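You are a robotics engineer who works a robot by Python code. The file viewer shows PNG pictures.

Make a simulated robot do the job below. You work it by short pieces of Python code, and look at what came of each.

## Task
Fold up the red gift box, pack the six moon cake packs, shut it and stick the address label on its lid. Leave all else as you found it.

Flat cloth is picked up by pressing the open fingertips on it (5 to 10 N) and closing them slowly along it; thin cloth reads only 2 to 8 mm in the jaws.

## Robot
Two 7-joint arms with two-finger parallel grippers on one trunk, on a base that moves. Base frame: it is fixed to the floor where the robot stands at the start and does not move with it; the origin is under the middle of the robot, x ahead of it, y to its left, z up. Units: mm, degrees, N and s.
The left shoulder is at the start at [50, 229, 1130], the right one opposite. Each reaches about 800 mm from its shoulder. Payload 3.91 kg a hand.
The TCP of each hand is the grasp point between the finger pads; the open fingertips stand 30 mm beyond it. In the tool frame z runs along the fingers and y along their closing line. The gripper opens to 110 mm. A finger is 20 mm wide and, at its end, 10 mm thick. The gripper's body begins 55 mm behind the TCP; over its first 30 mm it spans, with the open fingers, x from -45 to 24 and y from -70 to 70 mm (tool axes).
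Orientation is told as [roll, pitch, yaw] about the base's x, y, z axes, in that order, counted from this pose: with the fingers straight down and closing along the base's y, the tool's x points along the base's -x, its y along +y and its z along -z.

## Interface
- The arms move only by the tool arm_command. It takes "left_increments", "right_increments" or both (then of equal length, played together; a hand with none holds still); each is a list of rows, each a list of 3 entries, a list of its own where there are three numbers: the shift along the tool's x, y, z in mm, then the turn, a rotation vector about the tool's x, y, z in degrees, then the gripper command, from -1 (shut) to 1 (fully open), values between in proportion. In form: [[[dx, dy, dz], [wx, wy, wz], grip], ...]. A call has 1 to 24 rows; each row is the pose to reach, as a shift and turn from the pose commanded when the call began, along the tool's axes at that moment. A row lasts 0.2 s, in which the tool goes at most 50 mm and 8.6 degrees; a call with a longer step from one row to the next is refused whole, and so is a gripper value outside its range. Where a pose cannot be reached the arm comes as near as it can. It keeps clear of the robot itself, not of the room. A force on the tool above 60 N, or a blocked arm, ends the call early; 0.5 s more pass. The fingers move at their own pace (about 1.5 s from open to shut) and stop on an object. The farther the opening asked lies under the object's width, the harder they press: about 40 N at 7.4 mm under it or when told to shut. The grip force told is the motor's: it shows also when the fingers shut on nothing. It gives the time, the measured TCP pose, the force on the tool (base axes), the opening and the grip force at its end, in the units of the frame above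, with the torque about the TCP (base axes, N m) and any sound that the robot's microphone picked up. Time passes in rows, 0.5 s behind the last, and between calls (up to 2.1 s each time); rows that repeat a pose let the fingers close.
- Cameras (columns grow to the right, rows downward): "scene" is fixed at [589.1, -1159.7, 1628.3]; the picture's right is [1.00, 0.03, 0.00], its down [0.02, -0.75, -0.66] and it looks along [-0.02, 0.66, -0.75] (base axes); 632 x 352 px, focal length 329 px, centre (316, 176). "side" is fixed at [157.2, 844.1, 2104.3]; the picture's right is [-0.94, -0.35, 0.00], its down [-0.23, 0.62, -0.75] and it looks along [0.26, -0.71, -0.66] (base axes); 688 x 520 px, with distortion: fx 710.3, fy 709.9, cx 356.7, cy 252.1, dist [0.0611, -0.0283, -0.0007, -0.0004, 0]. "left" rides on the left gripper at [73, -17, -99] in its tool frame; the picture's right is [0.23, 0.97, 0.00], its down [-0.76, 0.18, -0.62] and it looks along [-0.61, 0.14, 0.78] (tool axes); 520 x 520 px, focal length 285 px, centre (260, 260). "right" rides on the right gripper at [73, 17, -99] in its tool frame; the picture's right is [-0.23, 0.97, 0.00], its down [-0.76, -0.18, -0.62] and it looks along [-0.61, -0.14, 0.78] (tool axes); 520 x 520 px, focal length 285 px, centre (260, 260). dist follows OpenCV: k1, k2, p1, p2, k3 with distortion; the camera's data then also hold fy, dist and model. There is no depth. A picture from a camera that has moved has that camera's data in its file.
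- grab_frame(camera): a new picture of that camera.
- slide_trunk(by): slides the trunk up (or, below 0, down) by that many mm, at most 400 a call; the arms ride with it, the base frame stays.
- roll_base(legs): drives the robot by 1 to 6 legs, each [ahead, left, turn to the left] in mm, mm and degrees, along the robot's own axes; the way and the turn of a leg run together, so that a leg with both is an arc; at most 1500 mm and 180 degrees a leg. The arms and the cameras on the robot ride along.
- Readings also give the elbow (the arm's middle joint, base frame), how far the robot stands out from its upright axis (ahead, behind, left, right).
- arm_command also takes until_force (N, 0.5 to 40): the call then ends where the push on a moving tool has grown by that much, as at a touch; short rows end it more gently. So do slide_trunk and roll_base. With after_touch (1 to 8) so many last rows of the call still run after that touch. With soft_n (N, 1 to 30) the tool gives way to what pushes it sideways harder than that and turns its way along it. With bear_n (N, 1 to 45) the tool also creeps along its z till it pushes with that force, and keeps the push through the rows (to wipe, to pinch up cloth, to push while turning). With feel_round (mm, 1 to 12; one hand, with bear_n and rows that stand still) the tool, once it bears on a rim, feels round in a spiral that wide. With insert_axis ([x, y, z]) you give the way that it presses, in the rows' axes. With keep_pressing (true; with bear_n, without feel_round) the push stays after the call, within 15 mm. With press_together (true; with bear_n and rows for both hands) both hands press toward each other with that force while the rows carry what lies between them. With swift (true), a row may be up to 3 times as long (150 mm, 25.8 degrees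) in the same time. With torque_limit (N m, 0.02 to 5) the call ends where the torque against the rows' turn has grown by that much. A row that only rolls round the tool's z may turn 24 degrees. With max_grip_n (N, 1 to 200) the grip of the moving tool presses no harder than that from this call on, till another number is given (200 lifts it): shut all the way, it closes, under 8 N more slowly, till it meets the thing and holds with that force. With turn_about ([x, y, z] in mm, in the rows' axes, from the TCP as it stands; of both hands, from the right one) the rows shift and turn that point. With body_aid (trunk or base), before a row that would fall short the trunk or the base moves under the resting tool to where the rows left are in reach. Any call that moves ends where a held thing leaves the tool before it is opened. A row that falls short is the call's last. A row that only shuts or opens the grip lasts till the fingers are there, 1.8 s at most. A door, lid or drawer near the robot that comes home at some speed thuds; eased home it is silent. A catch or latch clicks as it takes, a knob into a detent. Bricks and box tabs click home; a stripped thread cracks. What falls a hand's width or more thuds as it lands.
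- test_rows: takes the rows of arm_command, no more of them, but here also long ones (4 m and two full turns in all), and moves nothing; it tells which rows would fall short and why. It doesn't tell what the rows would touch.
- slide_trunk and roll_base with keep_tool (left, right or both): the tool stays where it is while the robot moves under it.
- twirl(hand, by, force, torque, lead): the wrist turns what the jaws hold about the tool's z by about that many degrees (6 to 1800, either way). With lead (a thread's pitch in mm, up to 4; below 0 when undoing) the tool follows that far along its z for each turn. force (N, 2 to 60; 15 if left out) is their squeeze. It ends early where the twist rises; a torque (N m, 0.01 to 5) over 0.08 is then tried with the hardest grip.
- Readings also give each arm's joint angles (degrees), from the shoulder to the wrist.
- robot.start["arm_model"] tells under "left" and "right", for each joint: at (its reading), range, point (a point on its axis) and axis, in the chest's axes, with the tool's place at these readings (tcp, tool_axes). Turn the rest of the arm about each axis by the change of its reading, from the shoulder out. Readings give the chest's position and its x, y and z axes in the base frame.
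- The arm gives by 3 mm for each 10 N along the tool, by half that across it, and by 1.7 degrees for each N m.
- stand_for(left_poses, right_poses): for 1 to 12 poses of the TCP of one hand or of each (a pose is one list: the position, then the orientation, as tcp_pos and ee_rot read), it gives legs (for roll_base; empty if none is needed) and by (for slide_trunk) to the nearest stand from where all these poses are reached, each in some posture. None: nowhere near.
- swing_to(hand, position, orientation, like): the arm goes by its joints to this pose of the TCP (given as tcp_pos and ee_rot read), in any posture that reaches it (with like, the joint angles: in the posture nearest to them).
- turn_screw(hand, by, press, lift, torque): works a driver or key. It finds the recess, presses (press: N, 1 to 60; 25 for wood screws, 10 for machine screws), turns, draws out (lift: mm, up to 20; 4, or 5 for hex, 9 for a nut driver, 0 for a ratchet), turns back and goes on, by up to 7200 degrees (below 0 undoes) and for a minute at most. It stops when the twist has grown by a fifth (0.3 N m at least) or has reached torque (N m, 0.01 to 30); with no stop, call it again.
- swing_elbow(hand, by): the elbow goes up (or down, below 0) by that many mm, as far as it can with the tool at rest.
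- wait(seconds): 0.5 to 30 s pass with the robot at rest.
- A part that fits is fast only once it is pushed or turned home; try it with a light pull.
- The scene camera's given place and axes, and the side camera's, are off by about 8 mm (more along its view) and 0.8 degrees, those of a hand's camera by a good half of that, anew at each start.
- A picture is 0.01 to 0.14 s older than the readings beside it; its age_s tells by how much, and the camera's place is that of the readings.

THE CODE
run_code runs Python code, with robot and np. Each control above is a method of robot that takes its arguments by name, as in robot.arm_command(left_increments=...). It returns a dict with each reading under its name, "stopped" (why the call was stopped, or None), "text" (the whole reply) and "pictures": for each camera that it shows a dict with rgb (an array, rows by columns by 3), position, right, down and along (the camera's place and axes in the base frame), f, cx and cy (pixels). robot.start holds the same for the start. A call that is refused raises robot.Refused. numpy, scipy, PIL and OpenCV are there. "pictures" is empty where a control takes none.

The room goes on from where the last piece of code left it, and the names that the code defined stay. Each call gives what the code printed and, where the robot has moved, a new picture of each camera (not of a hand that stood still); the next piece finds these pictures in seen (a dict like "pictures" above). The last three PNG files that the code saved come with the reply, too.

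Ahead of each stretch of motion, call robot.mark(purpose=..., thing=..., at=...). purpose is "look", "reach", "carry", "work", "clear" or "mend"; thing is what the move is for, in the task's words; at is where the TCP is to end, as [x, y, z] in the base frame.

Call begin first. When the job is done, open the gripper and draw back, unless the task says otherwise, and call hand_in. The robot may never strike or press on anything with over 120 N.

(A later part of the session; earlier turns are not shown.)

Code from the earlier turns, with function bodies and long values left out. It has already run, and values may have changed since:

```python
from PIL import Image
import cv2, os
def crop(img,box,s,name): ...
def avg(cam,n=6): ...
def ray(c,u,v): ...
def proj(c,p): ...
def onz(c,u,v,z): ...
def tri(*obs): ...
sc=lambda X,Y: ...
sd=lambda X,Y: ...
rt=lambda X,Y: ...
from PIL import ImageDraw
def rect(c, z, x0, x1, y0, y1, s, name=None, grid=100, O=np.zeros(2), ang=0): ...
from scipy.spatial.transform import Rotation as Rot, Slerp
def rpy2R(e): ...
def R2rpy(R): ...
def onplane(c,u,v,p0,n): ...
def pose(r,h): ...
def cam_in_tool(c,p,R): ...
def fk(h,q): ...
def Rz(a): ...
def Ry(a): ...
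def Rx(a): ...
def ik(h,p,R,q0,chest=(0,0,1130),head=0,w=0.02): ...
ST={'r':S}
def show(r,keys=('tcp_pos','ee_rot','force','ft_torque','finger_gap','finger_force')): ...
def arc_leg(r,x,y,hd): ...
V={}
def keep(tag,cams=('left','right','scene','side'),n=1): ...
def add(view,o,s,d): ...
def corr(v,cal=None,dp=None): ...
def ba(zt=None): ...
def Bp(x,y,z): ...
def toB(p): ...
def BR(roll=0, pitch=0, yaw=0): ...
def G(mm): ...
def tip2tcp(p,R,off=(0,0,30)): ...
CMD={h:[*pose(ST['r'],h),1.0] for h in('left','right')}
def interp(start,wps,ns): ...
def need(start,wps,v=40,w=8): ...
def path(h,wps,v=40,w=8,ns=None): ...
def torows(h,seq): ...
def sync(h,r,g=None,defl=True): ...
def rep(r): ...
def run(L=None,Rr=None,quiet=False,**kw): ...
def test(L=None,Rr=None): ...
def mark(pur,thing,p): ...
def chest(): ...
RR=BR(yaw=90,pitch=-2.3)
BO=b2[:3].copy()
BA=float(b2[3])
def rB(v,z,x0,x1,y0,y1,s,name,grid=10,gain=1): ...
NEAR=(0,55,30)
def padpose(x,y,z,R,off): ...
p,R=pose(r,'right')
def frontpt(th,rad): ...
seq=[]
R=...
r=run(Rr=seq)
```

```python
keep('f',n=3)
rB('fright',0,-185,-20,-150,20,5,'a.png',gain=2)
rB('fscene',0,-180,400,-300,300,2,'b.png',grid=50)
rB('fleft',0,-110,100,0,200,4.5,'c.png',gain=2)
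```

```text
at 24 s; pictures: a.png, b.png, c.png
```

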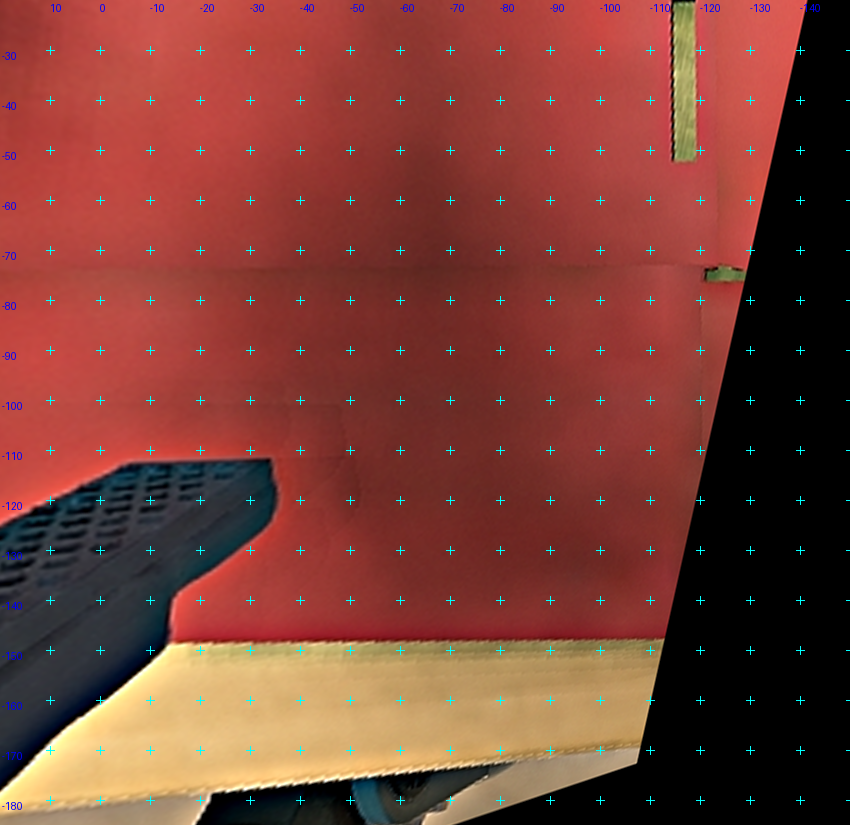

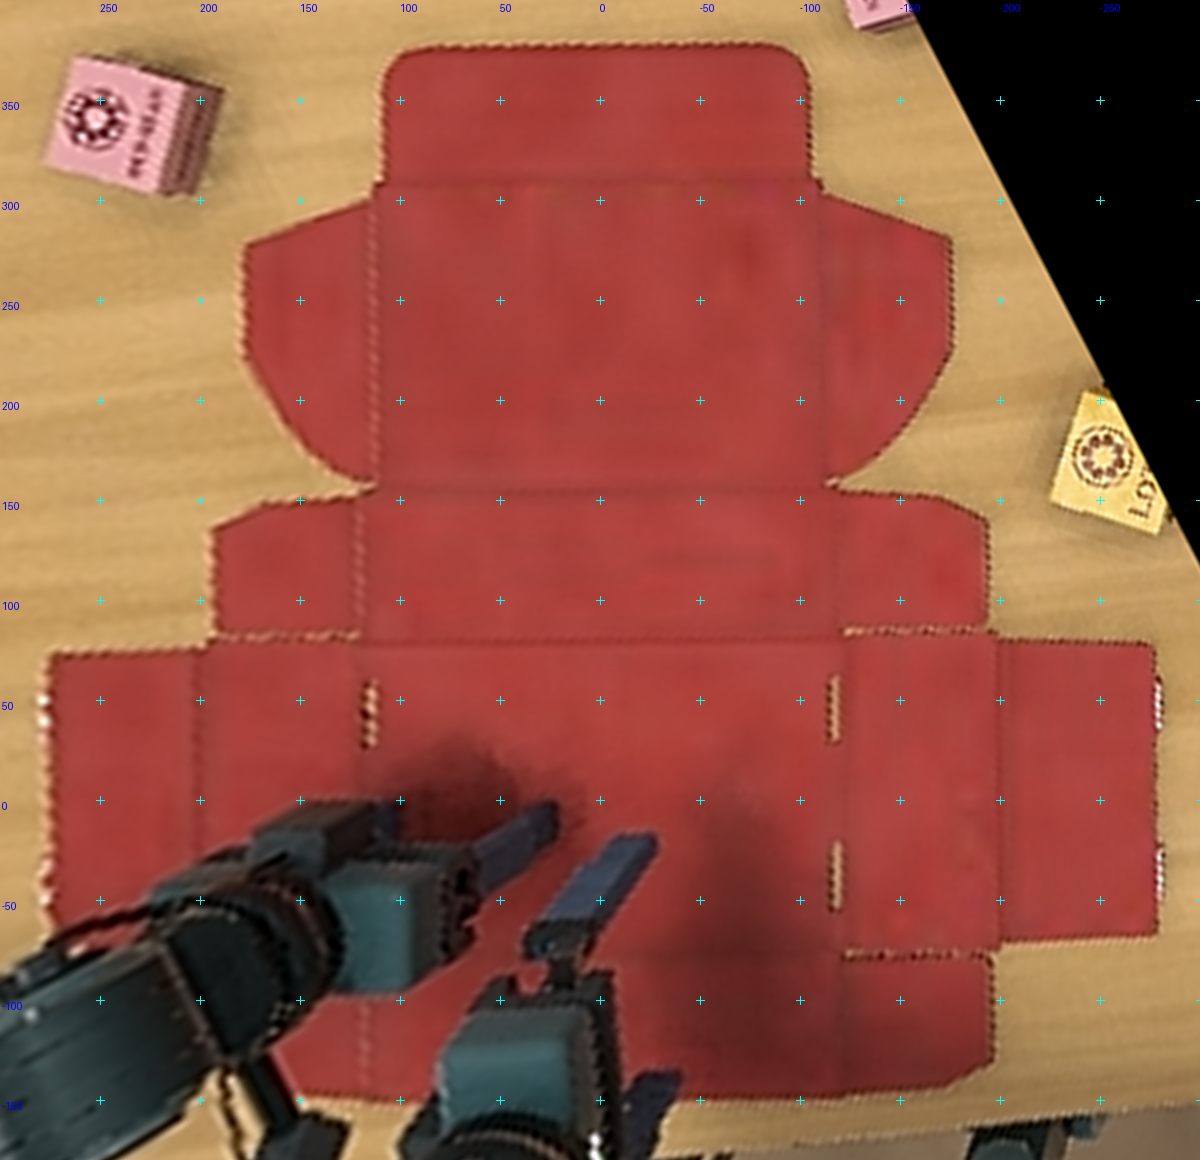

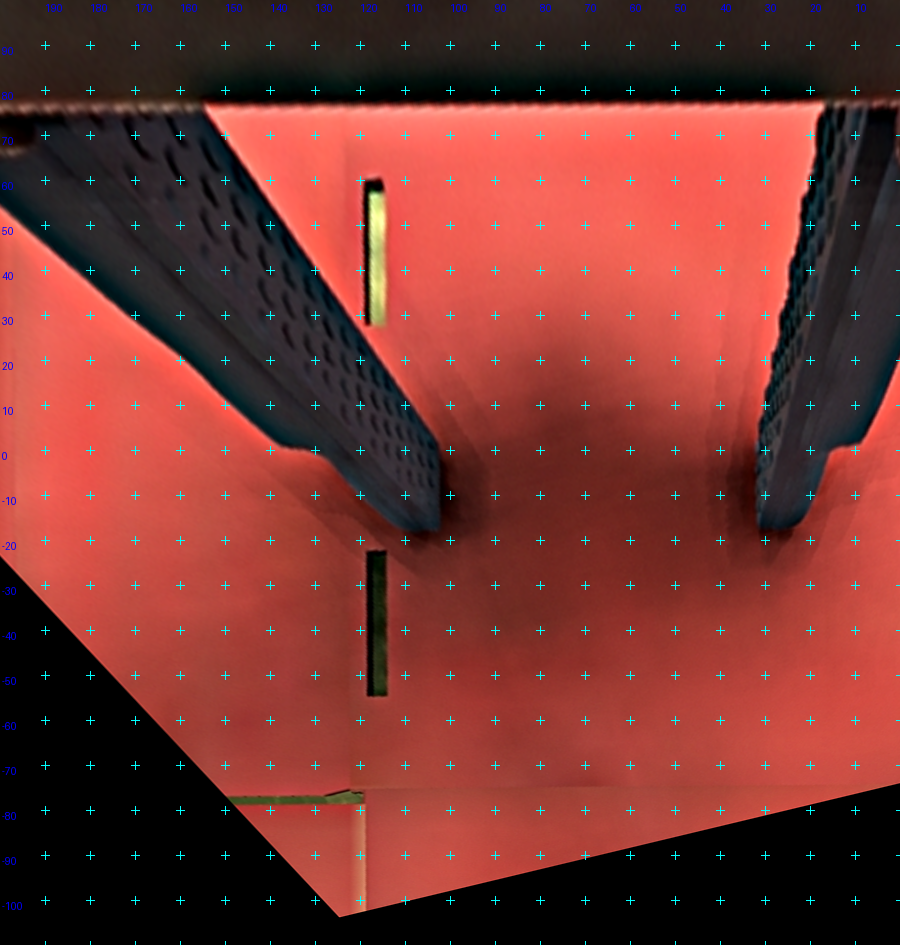

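```python
def blobs(v,z=0,thr=0.55):
    c=corr(V[v] if isinstance(v,str) else v); im=c['rgb'].astype(float)
    m=((im[...,1]/(im[...,0]+1))>thr)&(im[...,0]>im[...,2]*1.3)
    n,lab,stt,cen=cv2.connectedComponentsWithStats(m.astype(np.uint8))
    out=[]
    for i in range(1,n):
        if 15<stt[i,4]<1500:
            vv,uu=np.nonzero(lab==i); P3=np.array([toB(onz(c,u+.5,w+.5,BO[2]+z)) for u,w in zip(uu,vv)])
            out.append((P3[:,0].min().round(1),P3[:,0].max().round(1),P3[:,1].mean().round(1),int(stt[i,4])))
    return [tuple(map(float,o)) for o in out]
for v in['cleft','fleft','dright','eright','fright']: print(v,blobs(v))
print(np.abs(V['cleft']['position']-V['fleft']['position']))
Image.fromarray(np.hstack([V['cleft']['rgb'][60:340,300:520],V['fleft']['rgb'][60:340,300:520]])).resize((1320,840),Image.LANCZOS).save('a.png')
```

```text
cleft [(-81.2, -78.6, 133.5, 422.0), (-56.9, -26.4, 116.2, 347.0), (-19.8, -6.2, 20.6, 29.0), (-20.3, -10.3, 32.1, 23.0), (-19.6, -10.4, 117.4, 24.0), (4.0, 17.5, 29.4, 21.0), (-9.3, -2.5, 127.6, 18.0), (19.0, 26.5, 24.5, 64.0), (2.3, 13.5, 148.4, 20.0), (55.8, 70.0, -7.4, 102.0), (24.5, 54.3, 115.7, 200.0), (543.2, 655.5, 321.3, 554.0)]
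fleft [(-78.7, -75.9, 132.7, 416.0), (-54.2, -23.6, 115.8, 348.0), (-15.6, 0.6, 18.4, 34.0), (-17.8, 43.6, 142.9, 131.0), (19.6, 37.3, 25.5, 46.0), (60.6, 74.3, -7.9, 125.0), (27.7, 57.6, 116.2, 203.0), (45.3, 57.6, 195.6, 20.0), (561.9, 682.3, 330.0, 555.0)]
dright [(-81.5, -78.9, -133.8, 159.0), (-57.9, -26.7, -117.3, 477.0), (24.5, 54.7, -117.5, 350.0), (-208.2, -200.0, -53.3, 34.0), (-198.1, -193.8, -53.3, 18.0), (-301.7, -244.2, 54.9, 700.0), (-253.6, -238.2, 95.5, 113.0), (-314.8, -310.1, 125.1, 29.0), (-166.5, -146.1, 102.0, 246.0), (68.8, 95.1, 111.6, 159.0), (169.9, 205.3, 116.8, 139.0), (-39.9, -22.6, 332.8, 41.0)]
eright [(-81.6, -79.1, -132.0, 263.0), (-57.9, -26.9, -117.3, 819.0), (-188.2, -184.4, -70.1, 16.0), (-228.2, -223.7, 0.8, 16.0), (-6.2, 13.3, -37.6, 25.0), (-223.7, -200.1, 3.9, 91.0), (-244.4, -235.1, 13.8, 56.0), (-214.3, -200.3, 25.9, 188.0), (21.1, 65.1, -8.3, 51.0), (-254.3, -250.6, 46.6, 30.0), (-152.1, -137.2, 30.7, 281.0), (80.2, 108.6, 40.7, 176.0), (-170.4, -157.3, 112.5, 44.0), (-65.1, 42.5, 187.4, 672.0)]
fright [(-76.3, -73.3, -125.2, 109.0), (-52.4, -20.3, -117.0, 617.0), (31.1, 62.0, -116.4, 389.0), (-193.4, -185.4, -53.1, 161.0), (-194.0, -188.7, -41.6, 36.0), (-112.9, -112.2, -17.9, 27.0), (-200.8, -177.6, 100.9, 302.0), (-250.9, -244.6, 120.4, 35.0), (-109.1, -87.7, 122.5, 282.0), (-267.6, -255.8, 187.5, 31.0), (346.9, 418.5, 236.5, 140.0), (-244.1, -234.4, 213.4, 39.0), (-230.5, -202.0, 230.9, 114.0), (47.5, 75.0, 516.5, 50.0)]
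[1.7 2.  0.1]
at 24 s; pictures: a.png
```

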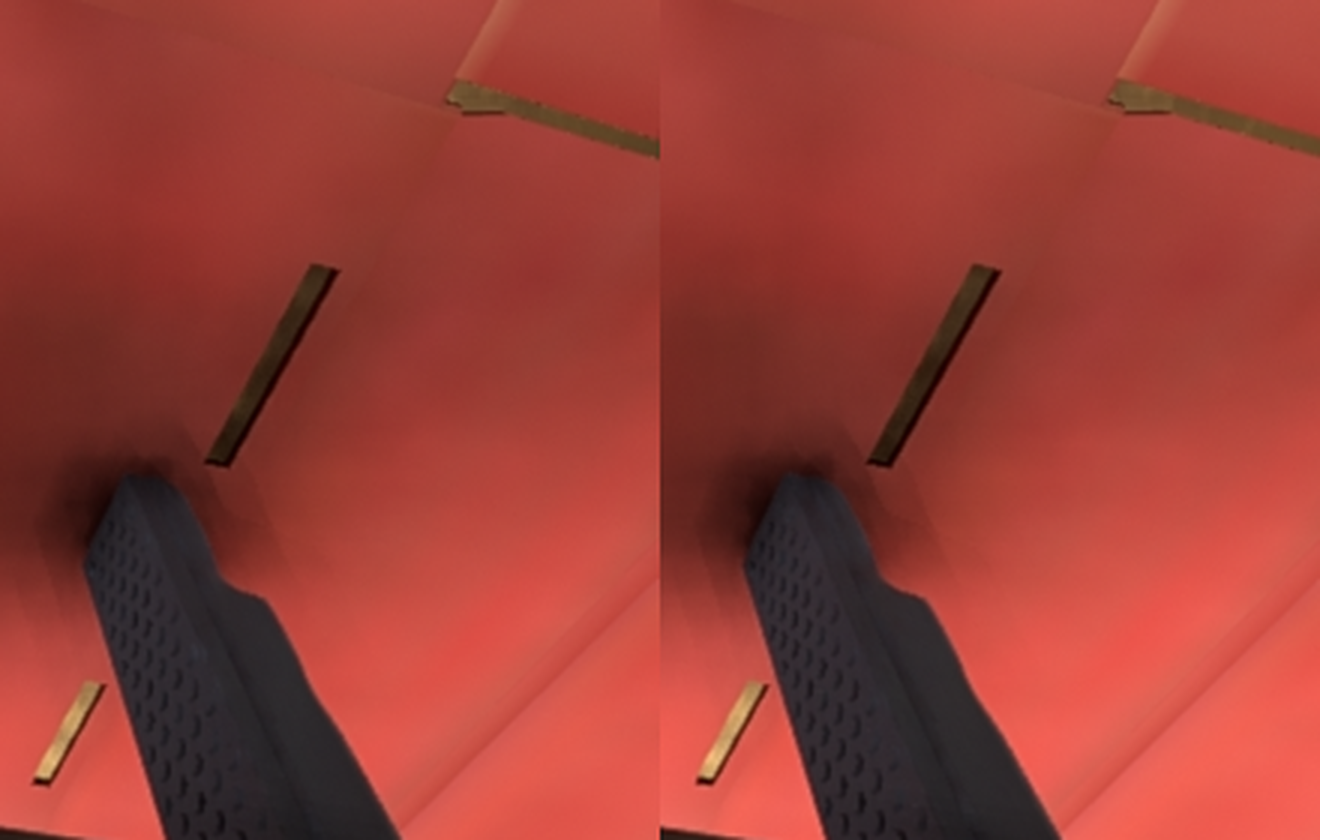

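```python
for k,v in V.items():
    if 'tool' in v: print(k,cam_in_tool(v,*v['tool'])['position'].round(1))
sync('left',ST['r'])
p0,R0l,g=CMD['left']
mark('mend','red gift box: draw the front wall over the table edge',Bp(-57,66,30))
d=Rz(BA)@np.array([-50,0,0])
r=run(L=path('left',[(p0+d,R0l,g)],ns=[5])+[(p0+d,R0l,g)],bear_n=14,keep_pressing=True)
keep('g',n=2)
rB('gscene',0,-240,400,-300,300,1.8,'a.png',grid=50)
rB('gright',0,-230,-20,-150,20,4.5,'b.png',gain=1)
```

```text
sleft [ 72.5 -17.3 -98.9]
sright [ 74.6  18.8 -99.3]
aleft [ 72.  -14.2 -98.7]
aright [ 73.8  17.2 -99.1]
bleft [ 74.9 -16.6 -97. ]
cleft [ 75.  -15.2 -98.2]
dleft [ 74.9 -15.3 -98.3]
dright [ 73.2  16.2 -97.5]
eright [ 73.5  18.1 -98.3]
fleft [ 72.9 -15.8 -99.4]
fright [  73.6   16.3 -100.7]
t 25.7 stopped: None
  L tcpB [-54.6  65.   30.3] tipB [-54.2  65.    0.3] rpyB [ 0.  -0.7  0.1] F [ 6.3 -1.9 14.9] T [ 0.55 -0.11 -0.24] gap 70.0 0.0 err [ 0.9 -0.3  4.5] q [52, 24, -75, 104, 56, -95, 73]
  R tcpB [-56.3 -55.7  87.8] tipB [-51.5 -52.7  58.3] rpyB [-9.3 -5.7 91.1] F [ 0.9 -0.3 -0.8] T [ 0.02 -0.01 -0.04] gap 109.6 0.1 err [ 0.2  1.4 -1.3] q [57, 31, -74, 117, 56, -92, -12]
  >> left joints allow a turn about the tool's z of: [250.0, -120.0]
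at 26 s; pictures: scene, left, side, a.png, b.png
```

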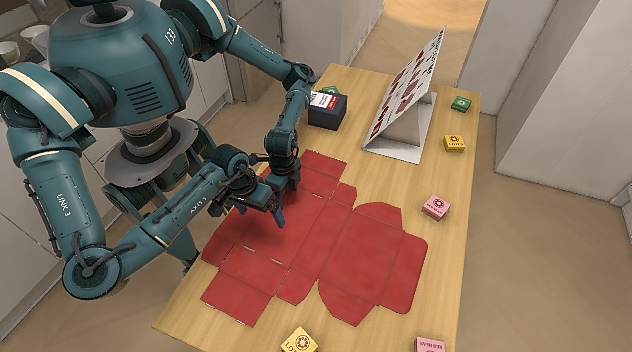

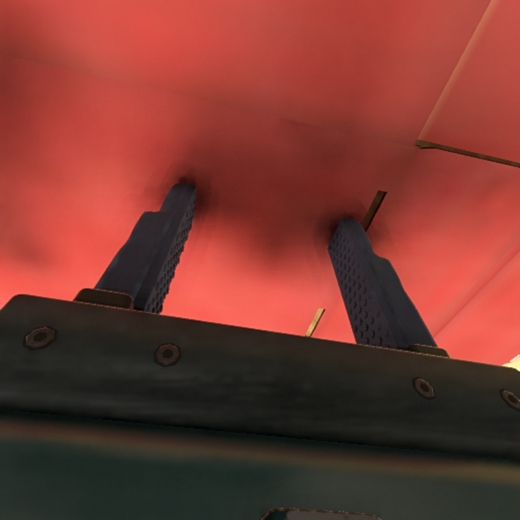

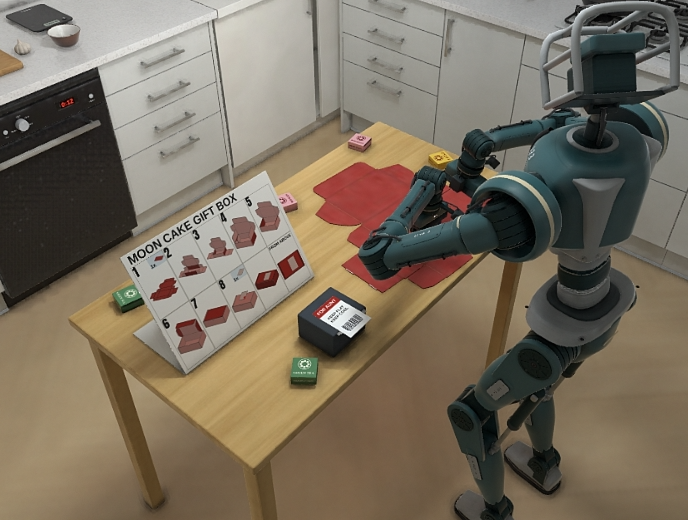

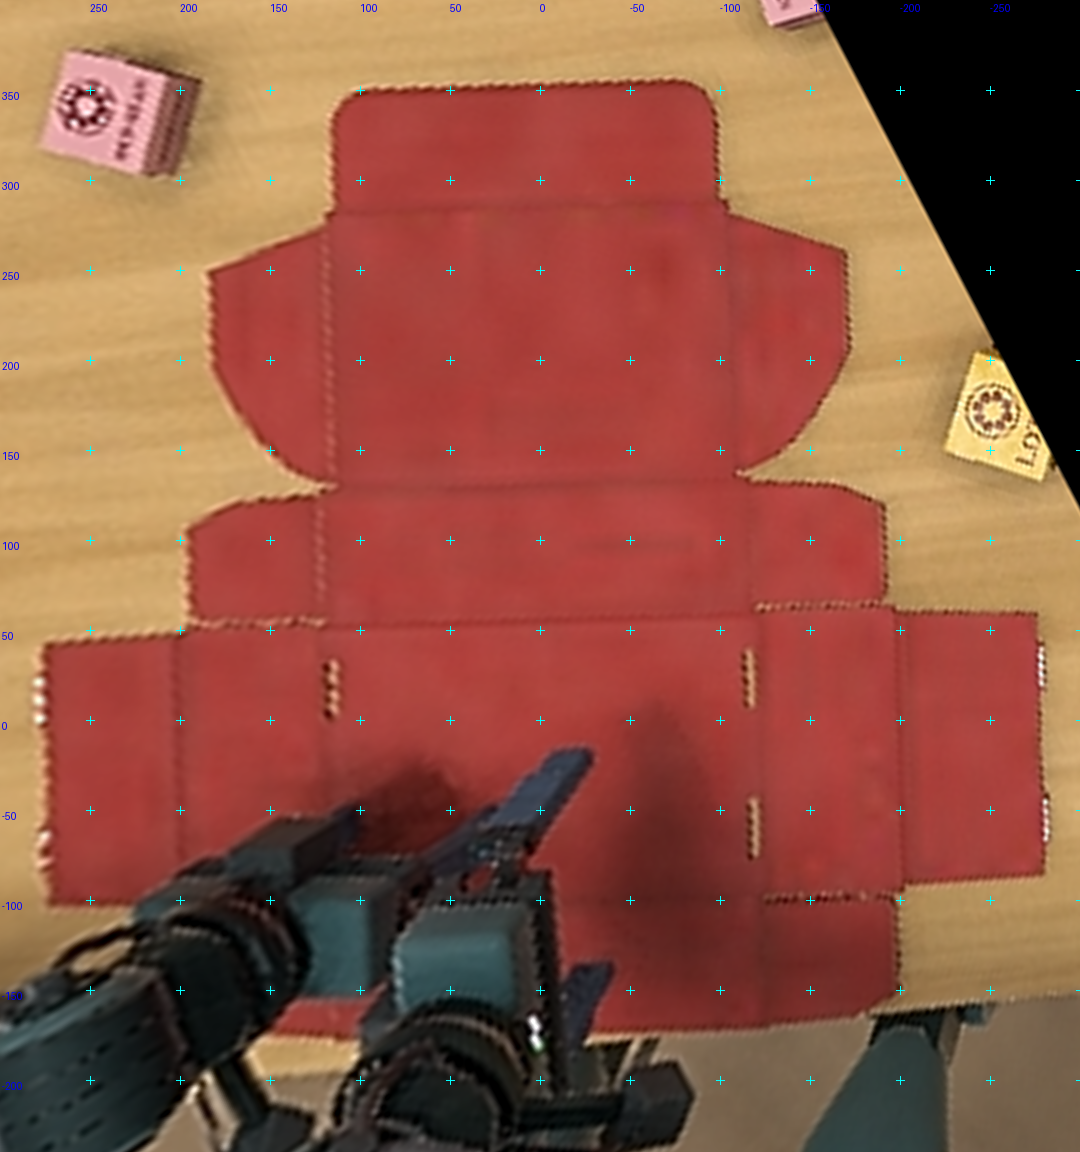

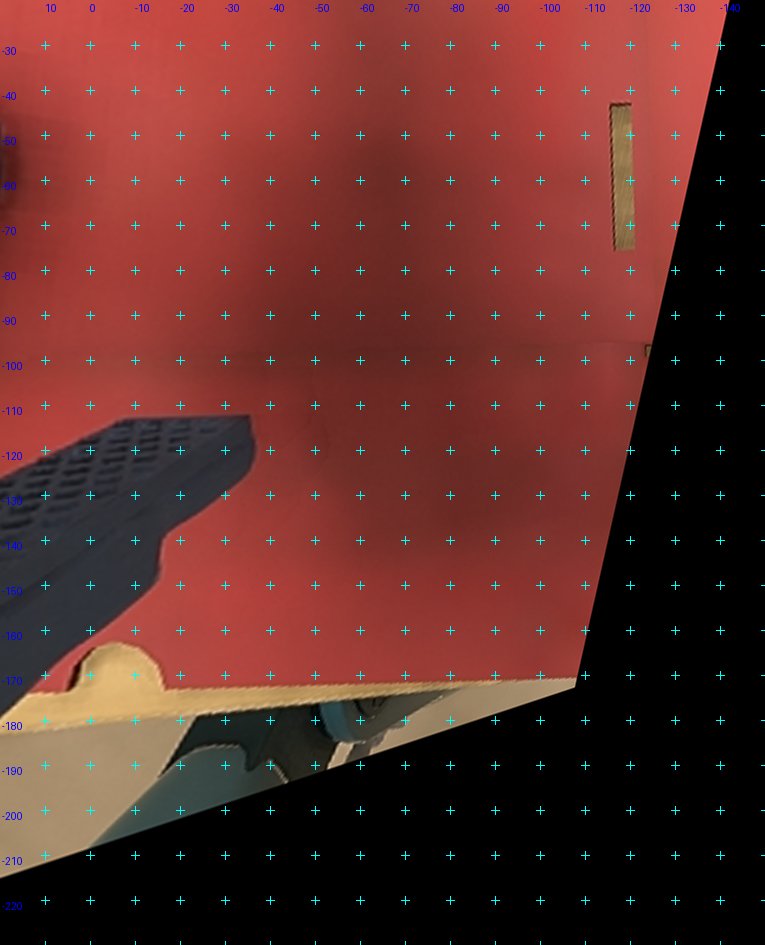

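```python
p0,R0l,g=CMD['left']
R1=Rz(BA)@Rx(0.8)@Rz(-BA)@R0l
d=Rz(BA)@np.array([-32,0,0])
mark('mend','red gift box: draw the front wall over the table edge',p0+d)
r=run(L=[(p0,R1,g)]*2+interp((p0,R1,g),[(p0+d,R1,g)],[4]),bear_n=16,keep_pressing=True)
keep('h',n=2)
rB('hscene',0,-260,380,-300,300,1.8,'a.png',grid=50)
rB('hright',0,-230,-20,-150,20,4.5,'b.png',gain=1)
```

```text
t 27.4 stopped: None
  L tcpB [-87.6  64.9  29.9] tipB [-87.3  64.9  -0.1] rpyB [ 0.1 -0.7  0.3] F [ 6.3 -0.1 13.9] T [-0.28 -0.07  0.14] gap 69.9 0.2 err [ 0.9 -0.   4.2] q [50, 26, -76, 110, 54, -97, 78]
  R tcpB [-56.4 -55.7  87.8] tipB [-51.6 -52.7  58.3] rpyB [-9.3 -5.7 91.1] F [-0.7 -0.8 -1. ] T [-0.02  0.01  0.02] gap 109.6 0.1 err [ 0.1  1.4 -1.3] q [57, 31, -74, 117, 56, -92, -12]
  >> left joints allow a turn about the tool's z of: [260.0, -110.0]
at 27 s; pictures: scene, left, side, a.png, b.png
```

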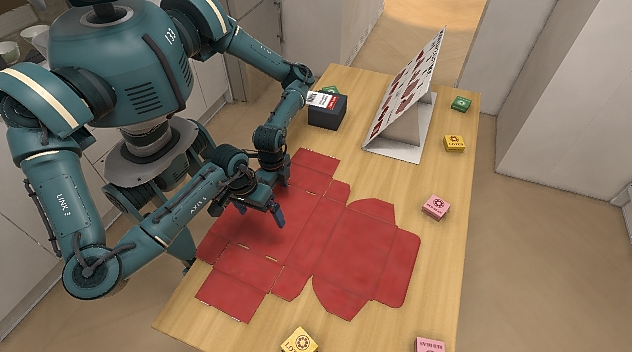

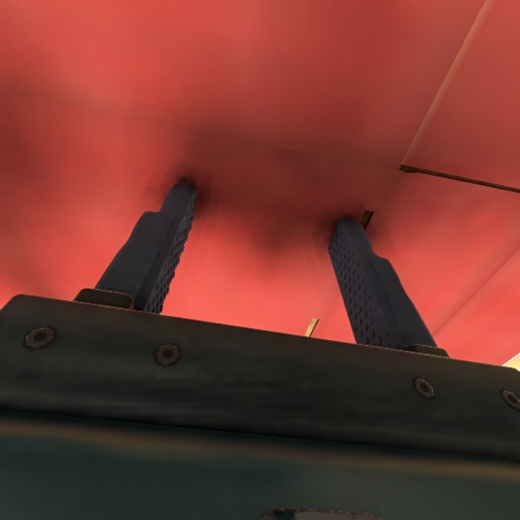

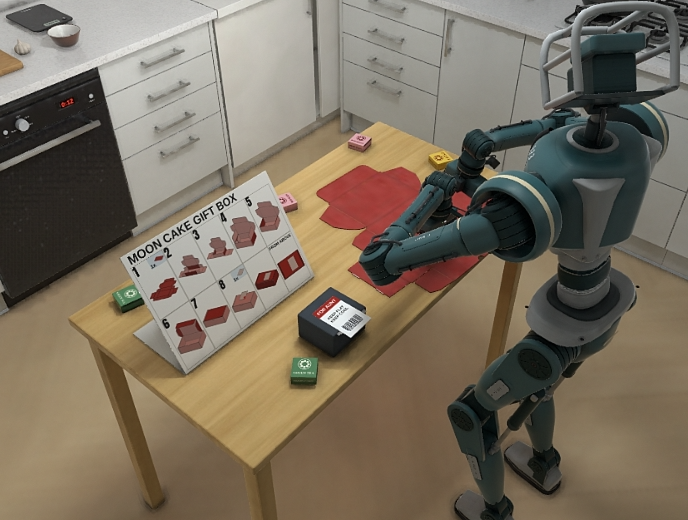

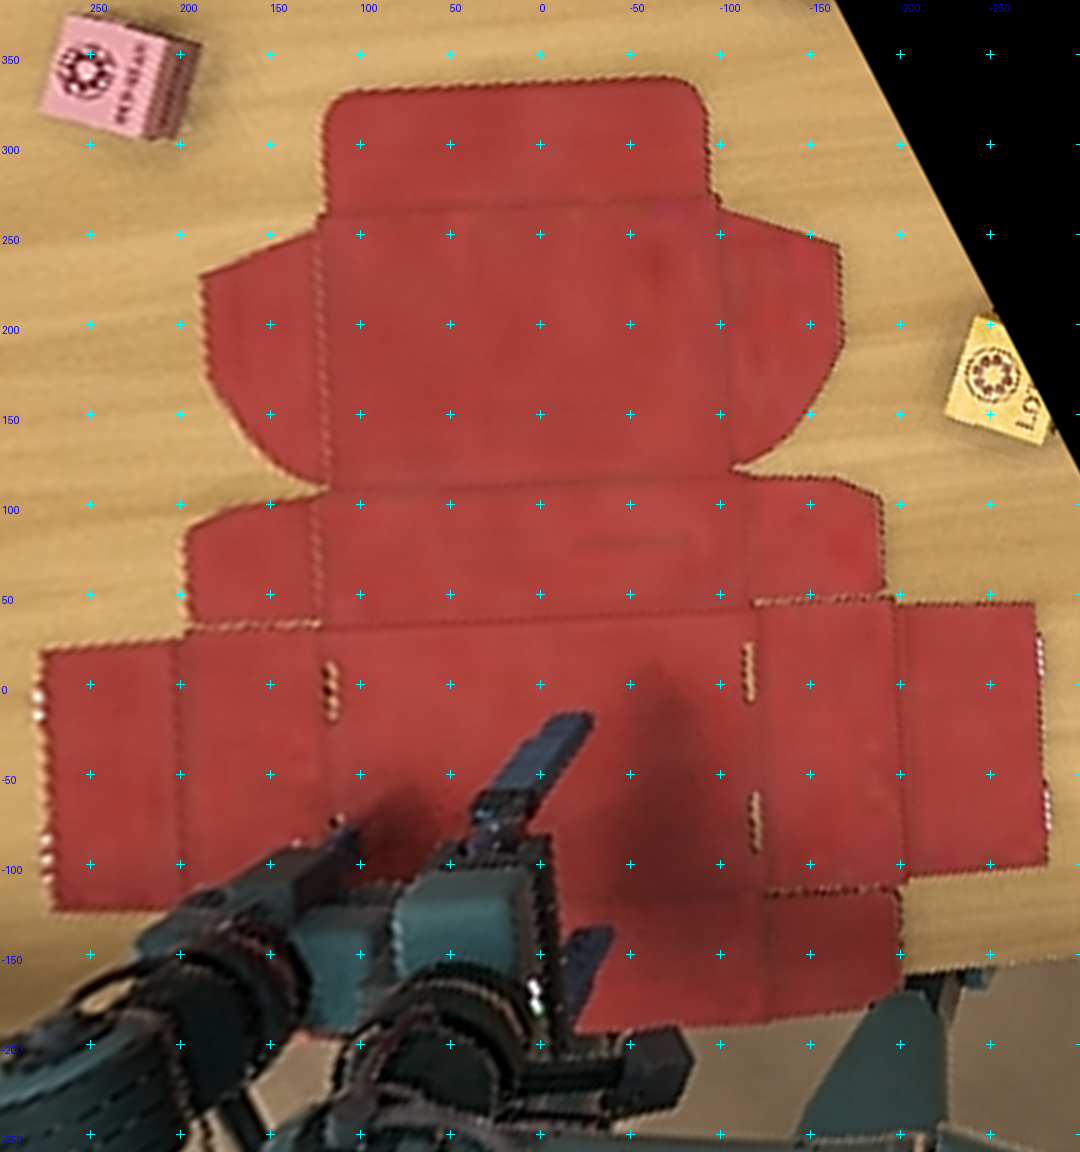

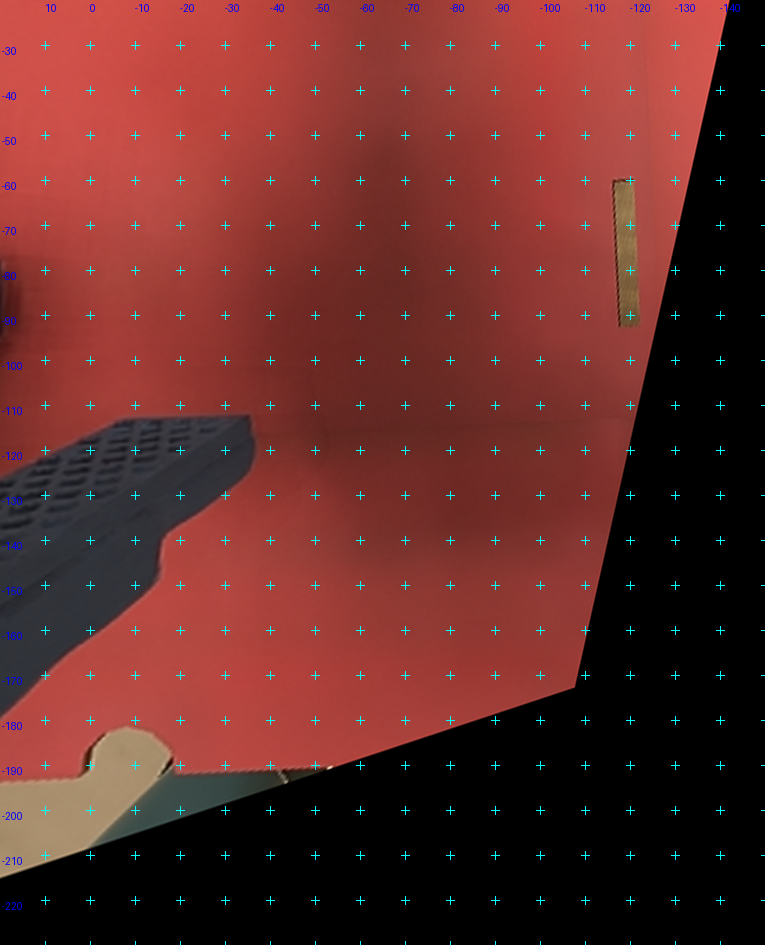

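```python
def moveB(x,y,a):
    global BO,BA
    BO=Bp(x,y,0);BA=BA+a;print('box',BO.round(1),round(BA,2))
moveB(-40.7,-1.5,2.45)
PAN={'floor':(None,None,[(-78,-122.7),(78,-122.7),(78,122.7),(-78,122.7)]),
'front':('floor',((-78,0),(0,1)),[(-78,-120),(-151.7,-120),(-151.7,-10.5),(-144,-7),(-141,0),(-144,7),(-151.7,10.5),(-151.7,120),(-78,120)]),
'back':('floor',((78,0),(0,-1)),[(78,-120),(151,-120),(153.5,-112),(153.5,112),(151,120),(78,120)]),
'lid':('back',((153.5,0),(0,-1)),[(153.5,-112),(308,-112),(308,112),(153.5,112)]),
'tuck':('lid',((308,0),(0,-1)),[(308,-105.5),(358,-105.5),(371,-100),(377,-87),(377,87),(371,100),(358,105.5),(308,105.5)])}
for n,s in(('L',1),('R',-1)):
    m=lambda pts:[(x,y*s) for x,y in pts]
    PAN['earF'+n]=('front',((0,120*s),(s,0)),m([(-80.8,120),(-80.8,191),(-84,194),(-134.5,194),(-148,169),(-150.3,120)]))
    PAN['earB'+n]=('back',((0,120*s),(s,0)),m([(81.3,120),(81.3,191),(84.5,194),(135.4,194),(148,169),(151,120)]))
    PAN['dust'+n]=('lid',((0,112*s),(s,0)),m([(157,112),(163,127),(180,149),(200,164),(222,176.5),(277.4,176.5),(299,112)]))
    PAN['out'+n]=('floor',((0,122.7*s),(s,0)),m([(-79.4,122.7),(-79.4,197.3),(79.4,197.3),(79.4,122.7)]))
    PAN['strip'+n]=('out'+n,((0,197.3*s),(s,0)),m([(-75.3,197.3),(-75.3,203),(75.3,203),(75.3,197.3)]))
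    PAN['in'+n]=('strip'+n,((0,203*s),(s,0)),m([(-75.3,203),(-72.7,276.3),(72.7,276.3),(75.3,203)]))
ANG={k:0. for k in PAN}
def ptf(name,ang):
    par,h,_=PAN[name]
    if par is None:
        return Ry(ang.get('pitch',0))@Rx(ang.get('roll',0)),np.array([0,0,ang.get('dz',0.)])
    Rp,tp=ptf(par,ang); p=np.array([*h[0],-0.75]); Rh=Rot.from_rotvec(np.array([*h[1],0.])*np.radians(ang[name])).as_matrix()
    return Rp@Rh,tp+Rp@(p-Rh@p)
def ppt(name,x,y,ang=None,z=0):
    R,t=ptf(name,ANG if ang is None else ang); return R@np.array([x,y,z],float)+t
def ppoly(name,ang=None):
    R,t=ptf(name,ANG if ang is None else ang); return np.array([[x,y,0] for x,y in PAN[name][2]])@R.T+t
def B2W(P): return np.atleast_2d(P)@Rz(BA).T+BO
def overlay(v,box=None,s=2,name='a.png',ang=None,only=None,extra=()):
    c=corr(V[v]); H,W=c['rgb'].shape[:2]; box=box or (0,0,W,H)
    im=Image.fromarray(c['rgb']).crop(box); im=im.resize((int(im.width*s),int(im.height*s)),Image.LANCZOS); d=ImageDraw.Draw(im)
    polys=[ppoly(k,ang) for k in (only or PAN)]+[np.array(e,float) for e in extra]
    for P in polys:
        P=B2W(P)
        for a,b_ in zip(P,np.roll(P,-1,0)):
            pts=a+(b_-a)*np.linspace(0,1,12)[:,None]; ok=(pts-c['position'])@c['along']>15
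            uv=(proj(c,pts[ok])-box[:2])*s if ok.sum()>1 else []
            if len(uv): d.line([tuple(x) for x in uv],fill=(0,255,255),width=1)
    im.save(name)
overlay('hscene',(180,130,440,340),4.5,'a.png')
def fpose(th,al,s,y,rol,off=0):
    E=np.array([-78-73.7*np.cos(np.radians(th)),-0.75+73.7*np.sin(np.radians(th))]);a=np.radians(al)
    t=E+s*np.array([np.sin(a),-np.cos(a)])-off*np.array([np.cos(a),np.sin(a)])
    R=BR(yaw=90,pitch=-al,roll=rol); return (padpose(t[0],y,t[1],R,NEAR),R,1)
app=path('right',[fpose(0,26,-32,-92,14,5),fpose(0,28,21,-92,15,4.5)],v=30)
test(Rr=app)
print(ik('right',*app[-1][:2],ST['r']['right_joint angles'],**chest()))
```

```text
box [ 466.8 -647.   853. ] -22.9
right hand would fall short: row 5 (row 5: joint 4 at its end (1 is at the shoulder); short by 19.0 mm and 3.0 degrees; another posture of the arm reaches the last pose; with body_aid the robot looks for a place from which the rows are in reach)
(array([ 37.,  53., -86., 139.,  14., -71.,  -6.]), 0.0, array([ 173., -463., -162.]))
at 27 s; pictures: scene, side, a.png
```

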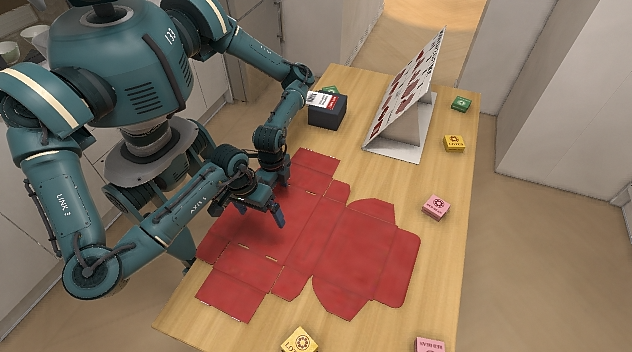

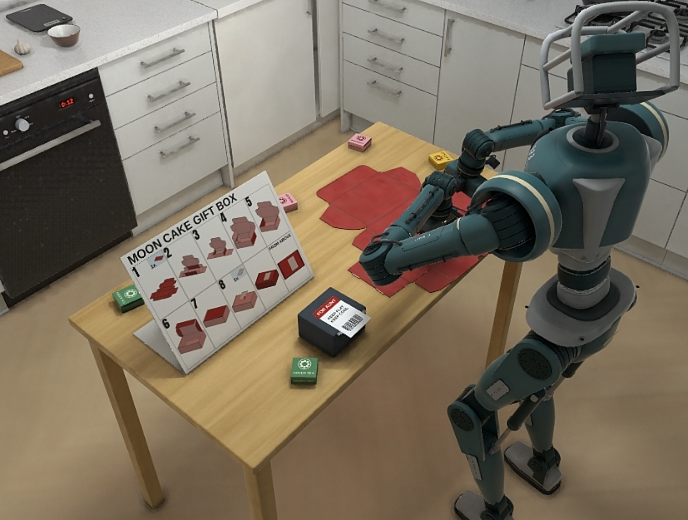

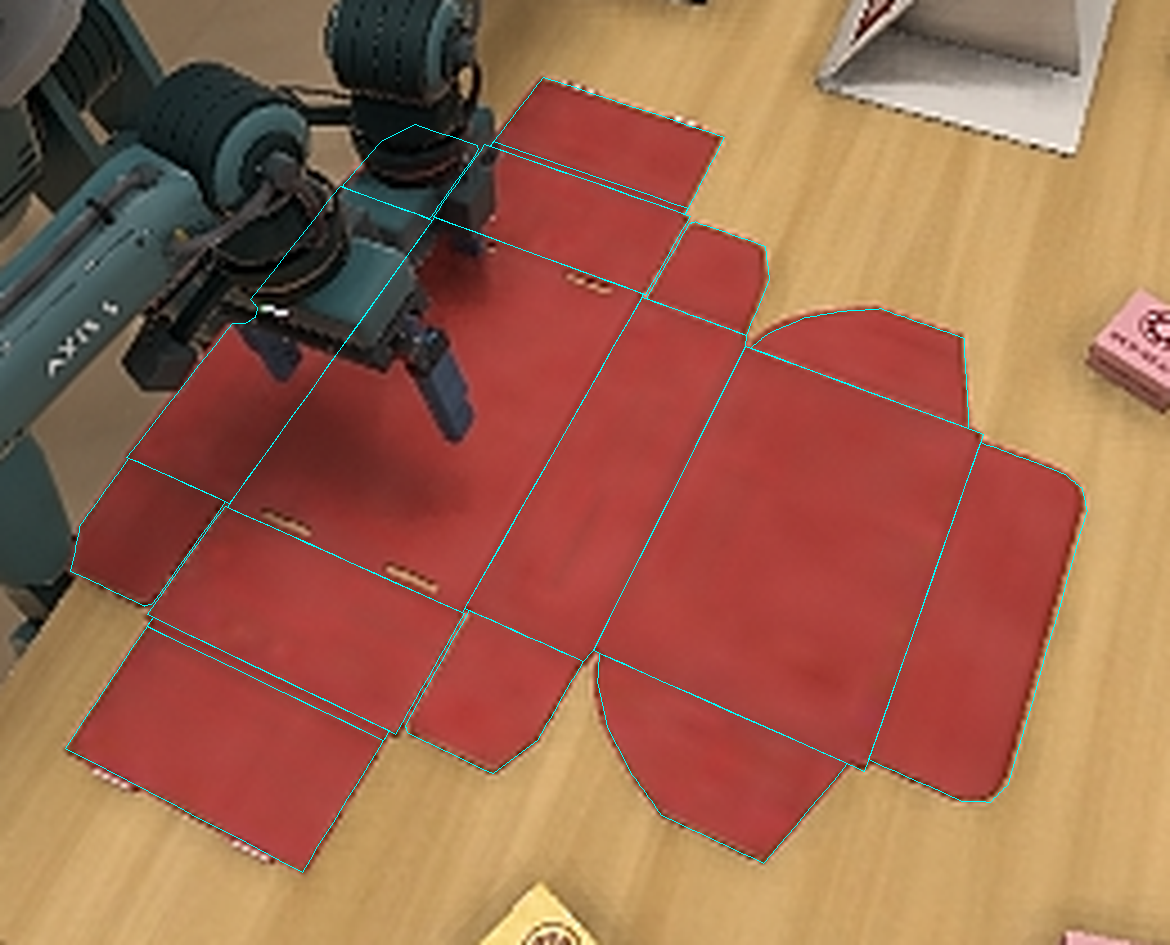

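```python
def fp(x,z,al,y,rol):
    R=BR(yaw=90,pitch=-al,roll=rol); return (padpose(x,y,z,R,NEAR),R,1)
app=path('right',[fp(-150,28,10,-88,10),fp(-160,6,16,-92,12),fpose(0,26,21,-92,14,4.5)],v=30)
lift=[fpose(0,26,21,-92,14,0)]+[fpose(th,al,s,-92,rol) for th,al,s,rol in[(8,25,20,14),(17,23,20,13),(27,21,20,12),(38,18,20,10),(50,14,21,8),(62,10,22,6),(74,5,23,4),(86,1,24,2),(97,-7,25,0),(108,-15,25,0)]]
test(Rr=app+lift)
q=ST['r']['right_joint angles']
for p,R,g in app+lift:
    q,e,el=ik('right',p,R,q,**chest());print(toB(p+R@np.array(NEAR)).round(0),q,e,el)
```

```text
every row is in reach
[-88. -59.  45.] [ 55.  35. -75. 122.  55. -91. -11.] 0.0 [ 271. -390. -148.]
[-109.  -69.   40.] [ 53.  38. -76. 127.  53. -89. -10.] 0.0 [ 257. -406. -150.]
[-129.  -78.   34.] [ 51.  42. -77. 131.  51. -87.  -9.] 0.0 [ 242. -421. -150.]
[-150.  -88.   28.] [ 49.  46. -78. 135.  49. -85.  -9.] 0.0 [ 226. -437. -149.]
[-160.  -92.    6.] [ 44.  49. -82. 139.  36. -80.  -7.] 0.0 [ 202. -452. -155.]
[-153.  -92.   -8.] [ 41.  51. -84. 139.  26. -76.  -7.] 0.0 [ 191. -456. -158.]
[-147.  -92.  -22.] [ 38.  52. -86. 138.  17. -72.  -6.] 0.0 [ 179. -460. -163.]
[-142.  -92.  -20.] [ 39.  52. -85. 138.  18. -72.  -6.] 0.0 [ 182. -459. -161.]
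[-143.  -92.   -9.] [ 40.  52. -84. 139.  21. -74.  -7.] 0.0 [ 186. -460. -157.]
[-141.  -92.    2.] [ 42.  51. -83. 139.  27. -77.  -7.] 0.0 [ 195. -456. -155.]
[-136.  -92.   14.] [ 45.  49. -81. 139.  32. -79.  -8.] 0.0 [ 205. -451. -151.]
[-130.  -92.   26.] [ 48.  47. -79. 137.  39. -83.  -8.] 0.0 [ 221. -442. -148.]
[-120.  -92.   35.] [ 51.  44. -77. 133.  47. -87. -10.] 0.0 [ 236. -432. -144.]
[-109.  -92.   43.] [ 54.  42. -75. 128.  54. -90. -12.] 0.0 [ 250. -420. -141.]
[-96. -92.  47.] [ 56.  38. -74. 122.  60. -93. -15.] 0.0 [ 264. -407. -139.]
[-83. -92.  49.] [ 57.  35. -74. 115.  64. -95. -18.] 0.0 [ 275. -393. -138.]
[-72. -92.  48.] [ 58.  31. -74. 105.  70. -98. -23.] 0.0 [ 288. -373. -139.]
[-62. -92.  45.] [  59.   28.  -73.   94.   76. -101.  -29.] 0.0 [ 296. -355. -142.]
at 27 s; pictures: scene, side
```

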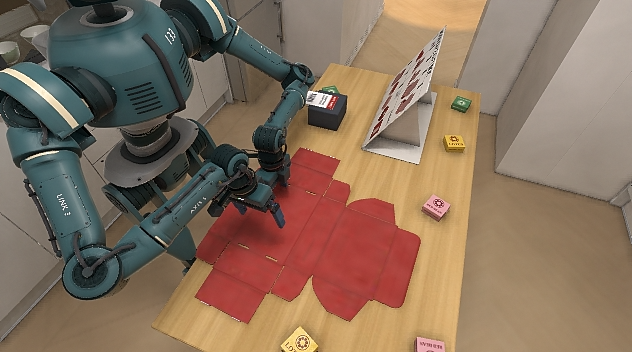

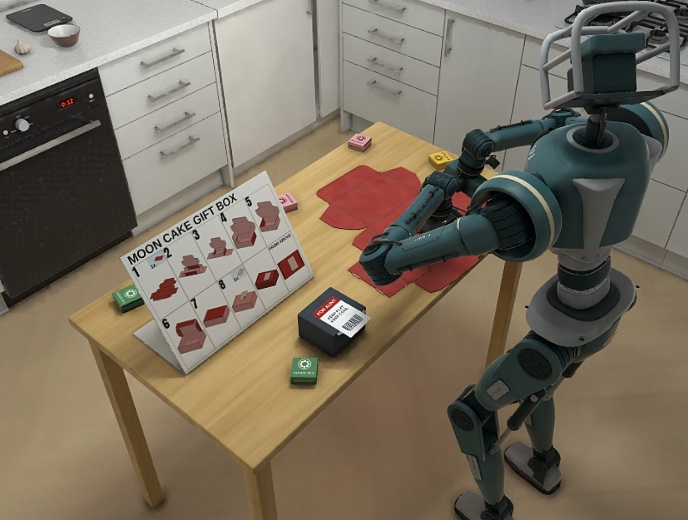

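```python
app=path('right',[fp(-152,28,9,-88,10),fp(-164,5,15,-92,12),fpose(0,26,21,-92,14,4.5)],v=30)
mark('reach','red gift box: front wall',app[-1][0])
r=run(Rr=app,quiet=True)
mark('work','red gift box: fold the front wall up',lift[-1][0])
r=run(Rr=lift[:9]+[lift[8]])
keep('i',n=2)
ANG['front']=86
overlay('iright',(0,0,520,380),2.2,'a.png',only=['front','earFR','floor'])
```

```text
t 32.3 stopped: None
  L tcpB [-44.2  68.5  29.8] tipB [-43.8  68.5  -0.2] rpyB [ 0.1 -0.9 -2. ] F [ 6.8 -1.6 17. ] T [-0.24 -0.04  0.25] gap 70.0 0.0 err [0.8 0.1 4.1] q [50, 26, -76, 110, 54, -97, 78]
  R tcpB [-29.5 -93.3  79.3] tipB [-29.1 -92.4  49.3] rpyB [-0.8 -1.8 90.6] F [-3.4 -0.7  0.2] T [0.01 0.04 0.02] gap 109.6 0.5 err [-1.2 -0.3 -0.4] q [58, 36, -74, 115, 64, -95, -18]
  >> right joints allow a turn about the tool's z of: [200.0, -160.0]
at 32 s; pictures: scene, right, side, a.png
```

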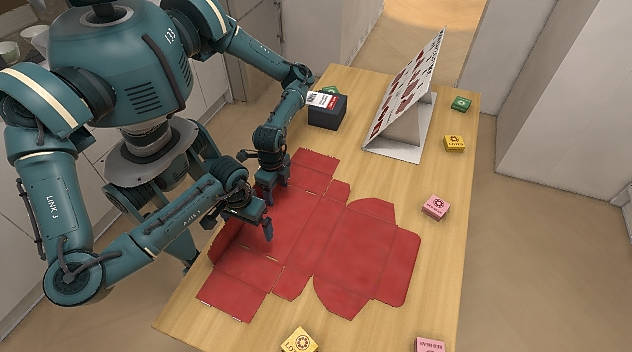

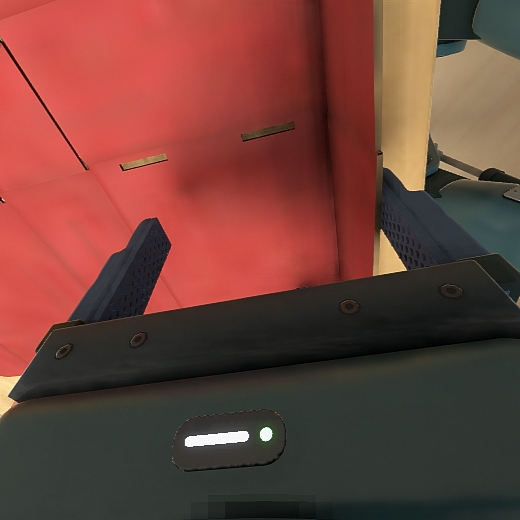

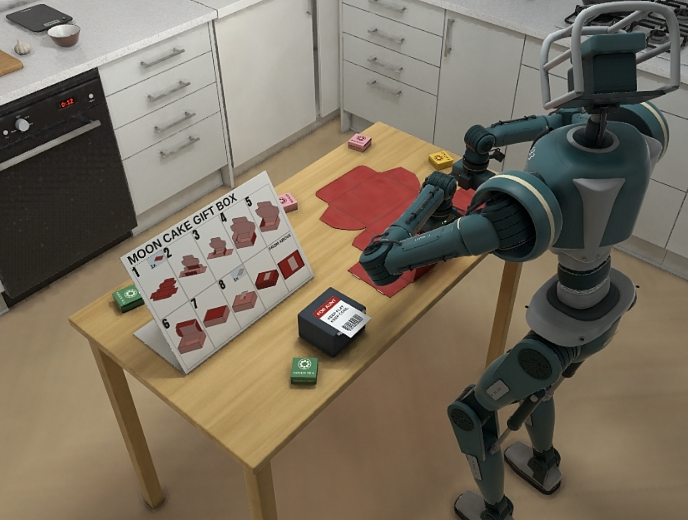

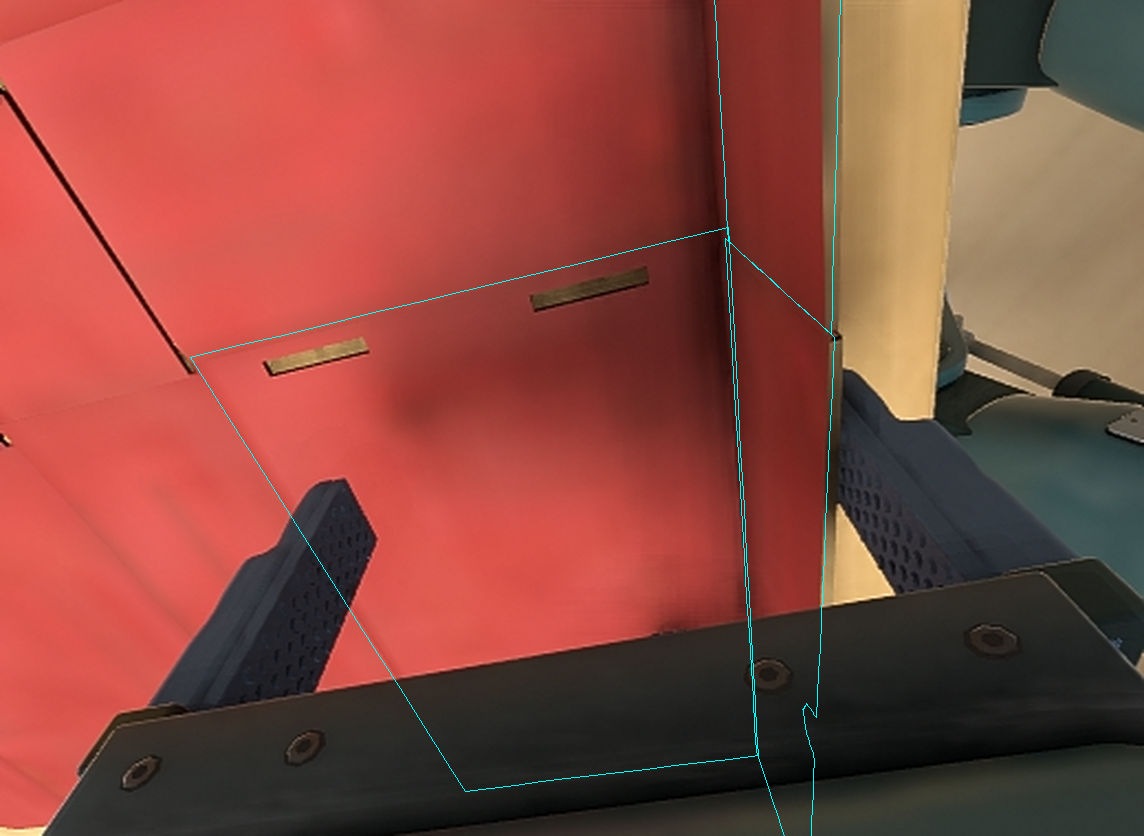

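```python
r=run(Rr=[fpose(96,-6,25,-92,0),fpose(105,-12,25,-92,0),fpose(105,-12,25,-92,0),fpose(105,-12,25,-92,0)])
keep('j',cams=('right',))
r=run(Rr=[fpose(92,-4,25,-92,0),fpose(79,0,25,-92,0),fpose(68,0,21,-92,0,0)])
keep('k',n=2)
ANG['front']=105;overlay('jright',(200,0,520,380),2.5,'a.png',only=['front','earFR','floor'])
ANG['front']=80;overlay('kright',(200,0,520,380),2.5,'b.png',only=['front','earFR','floor'])
```

```text
t 33.1 stopped: None
  L tcpB [-44.4  68.5  29.8] tipB [-43.9  68.6  -0.2] rpyB [ 0.1 -0.9 -2. ] F [ 6.5 -0.6 16. ] T [-0.22 -0.08  0.25] gap 70.0 0.1 err [0.6 0.1 4.1] q [50, 26, -76, 110, 54, -97, 78]
  R tcpB [ -6.7 -91.2  64.1] tipB [-13.1 -91.2  34.8] rpyB [12.2 -0.1 90.4] F [-3.7 -2.1  3. ] T [-0.05  0.24  0.1 ] gap 109.6 0.2 err [-2.6  0.8  0.2] q [59, 29, -74, 98, 75, -100, -27]
  >> right joints allow a turn about the tool's z of: [200.0, -140.0]
t 34.1 stopped: None
  L tcpB [-44.4  68.5  29.8] tipB [-43.9  68.6  -0.2] rpyB [ 0.1 -0.8 -2. ] F [ 6.1 -2.1 17.7] T [-0.22 -0.    0.26] gap 70.0 0.1 err [0.6 0.1 4.1] q [50, 26, -76, 110, 54, -97, 78]
  R tcpB [-50.8 -91.5  75.9] tipB [-50.5 -91.4  45.9] rpyB [-0.5 -0.1 90. ] F [-0.2  0.  -0.8] T [ 0.02 -0.    0.  ] gap 109.6 0.0 err [-0.2  0.5 -0.7] q [57, 35, -76, 118, 63, -97, -14]
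  >> right joints allow a turn about the tool's z of: [200.0, -160.0]
at 34 s; pictures: scene, right, side, a.png, b.png
```

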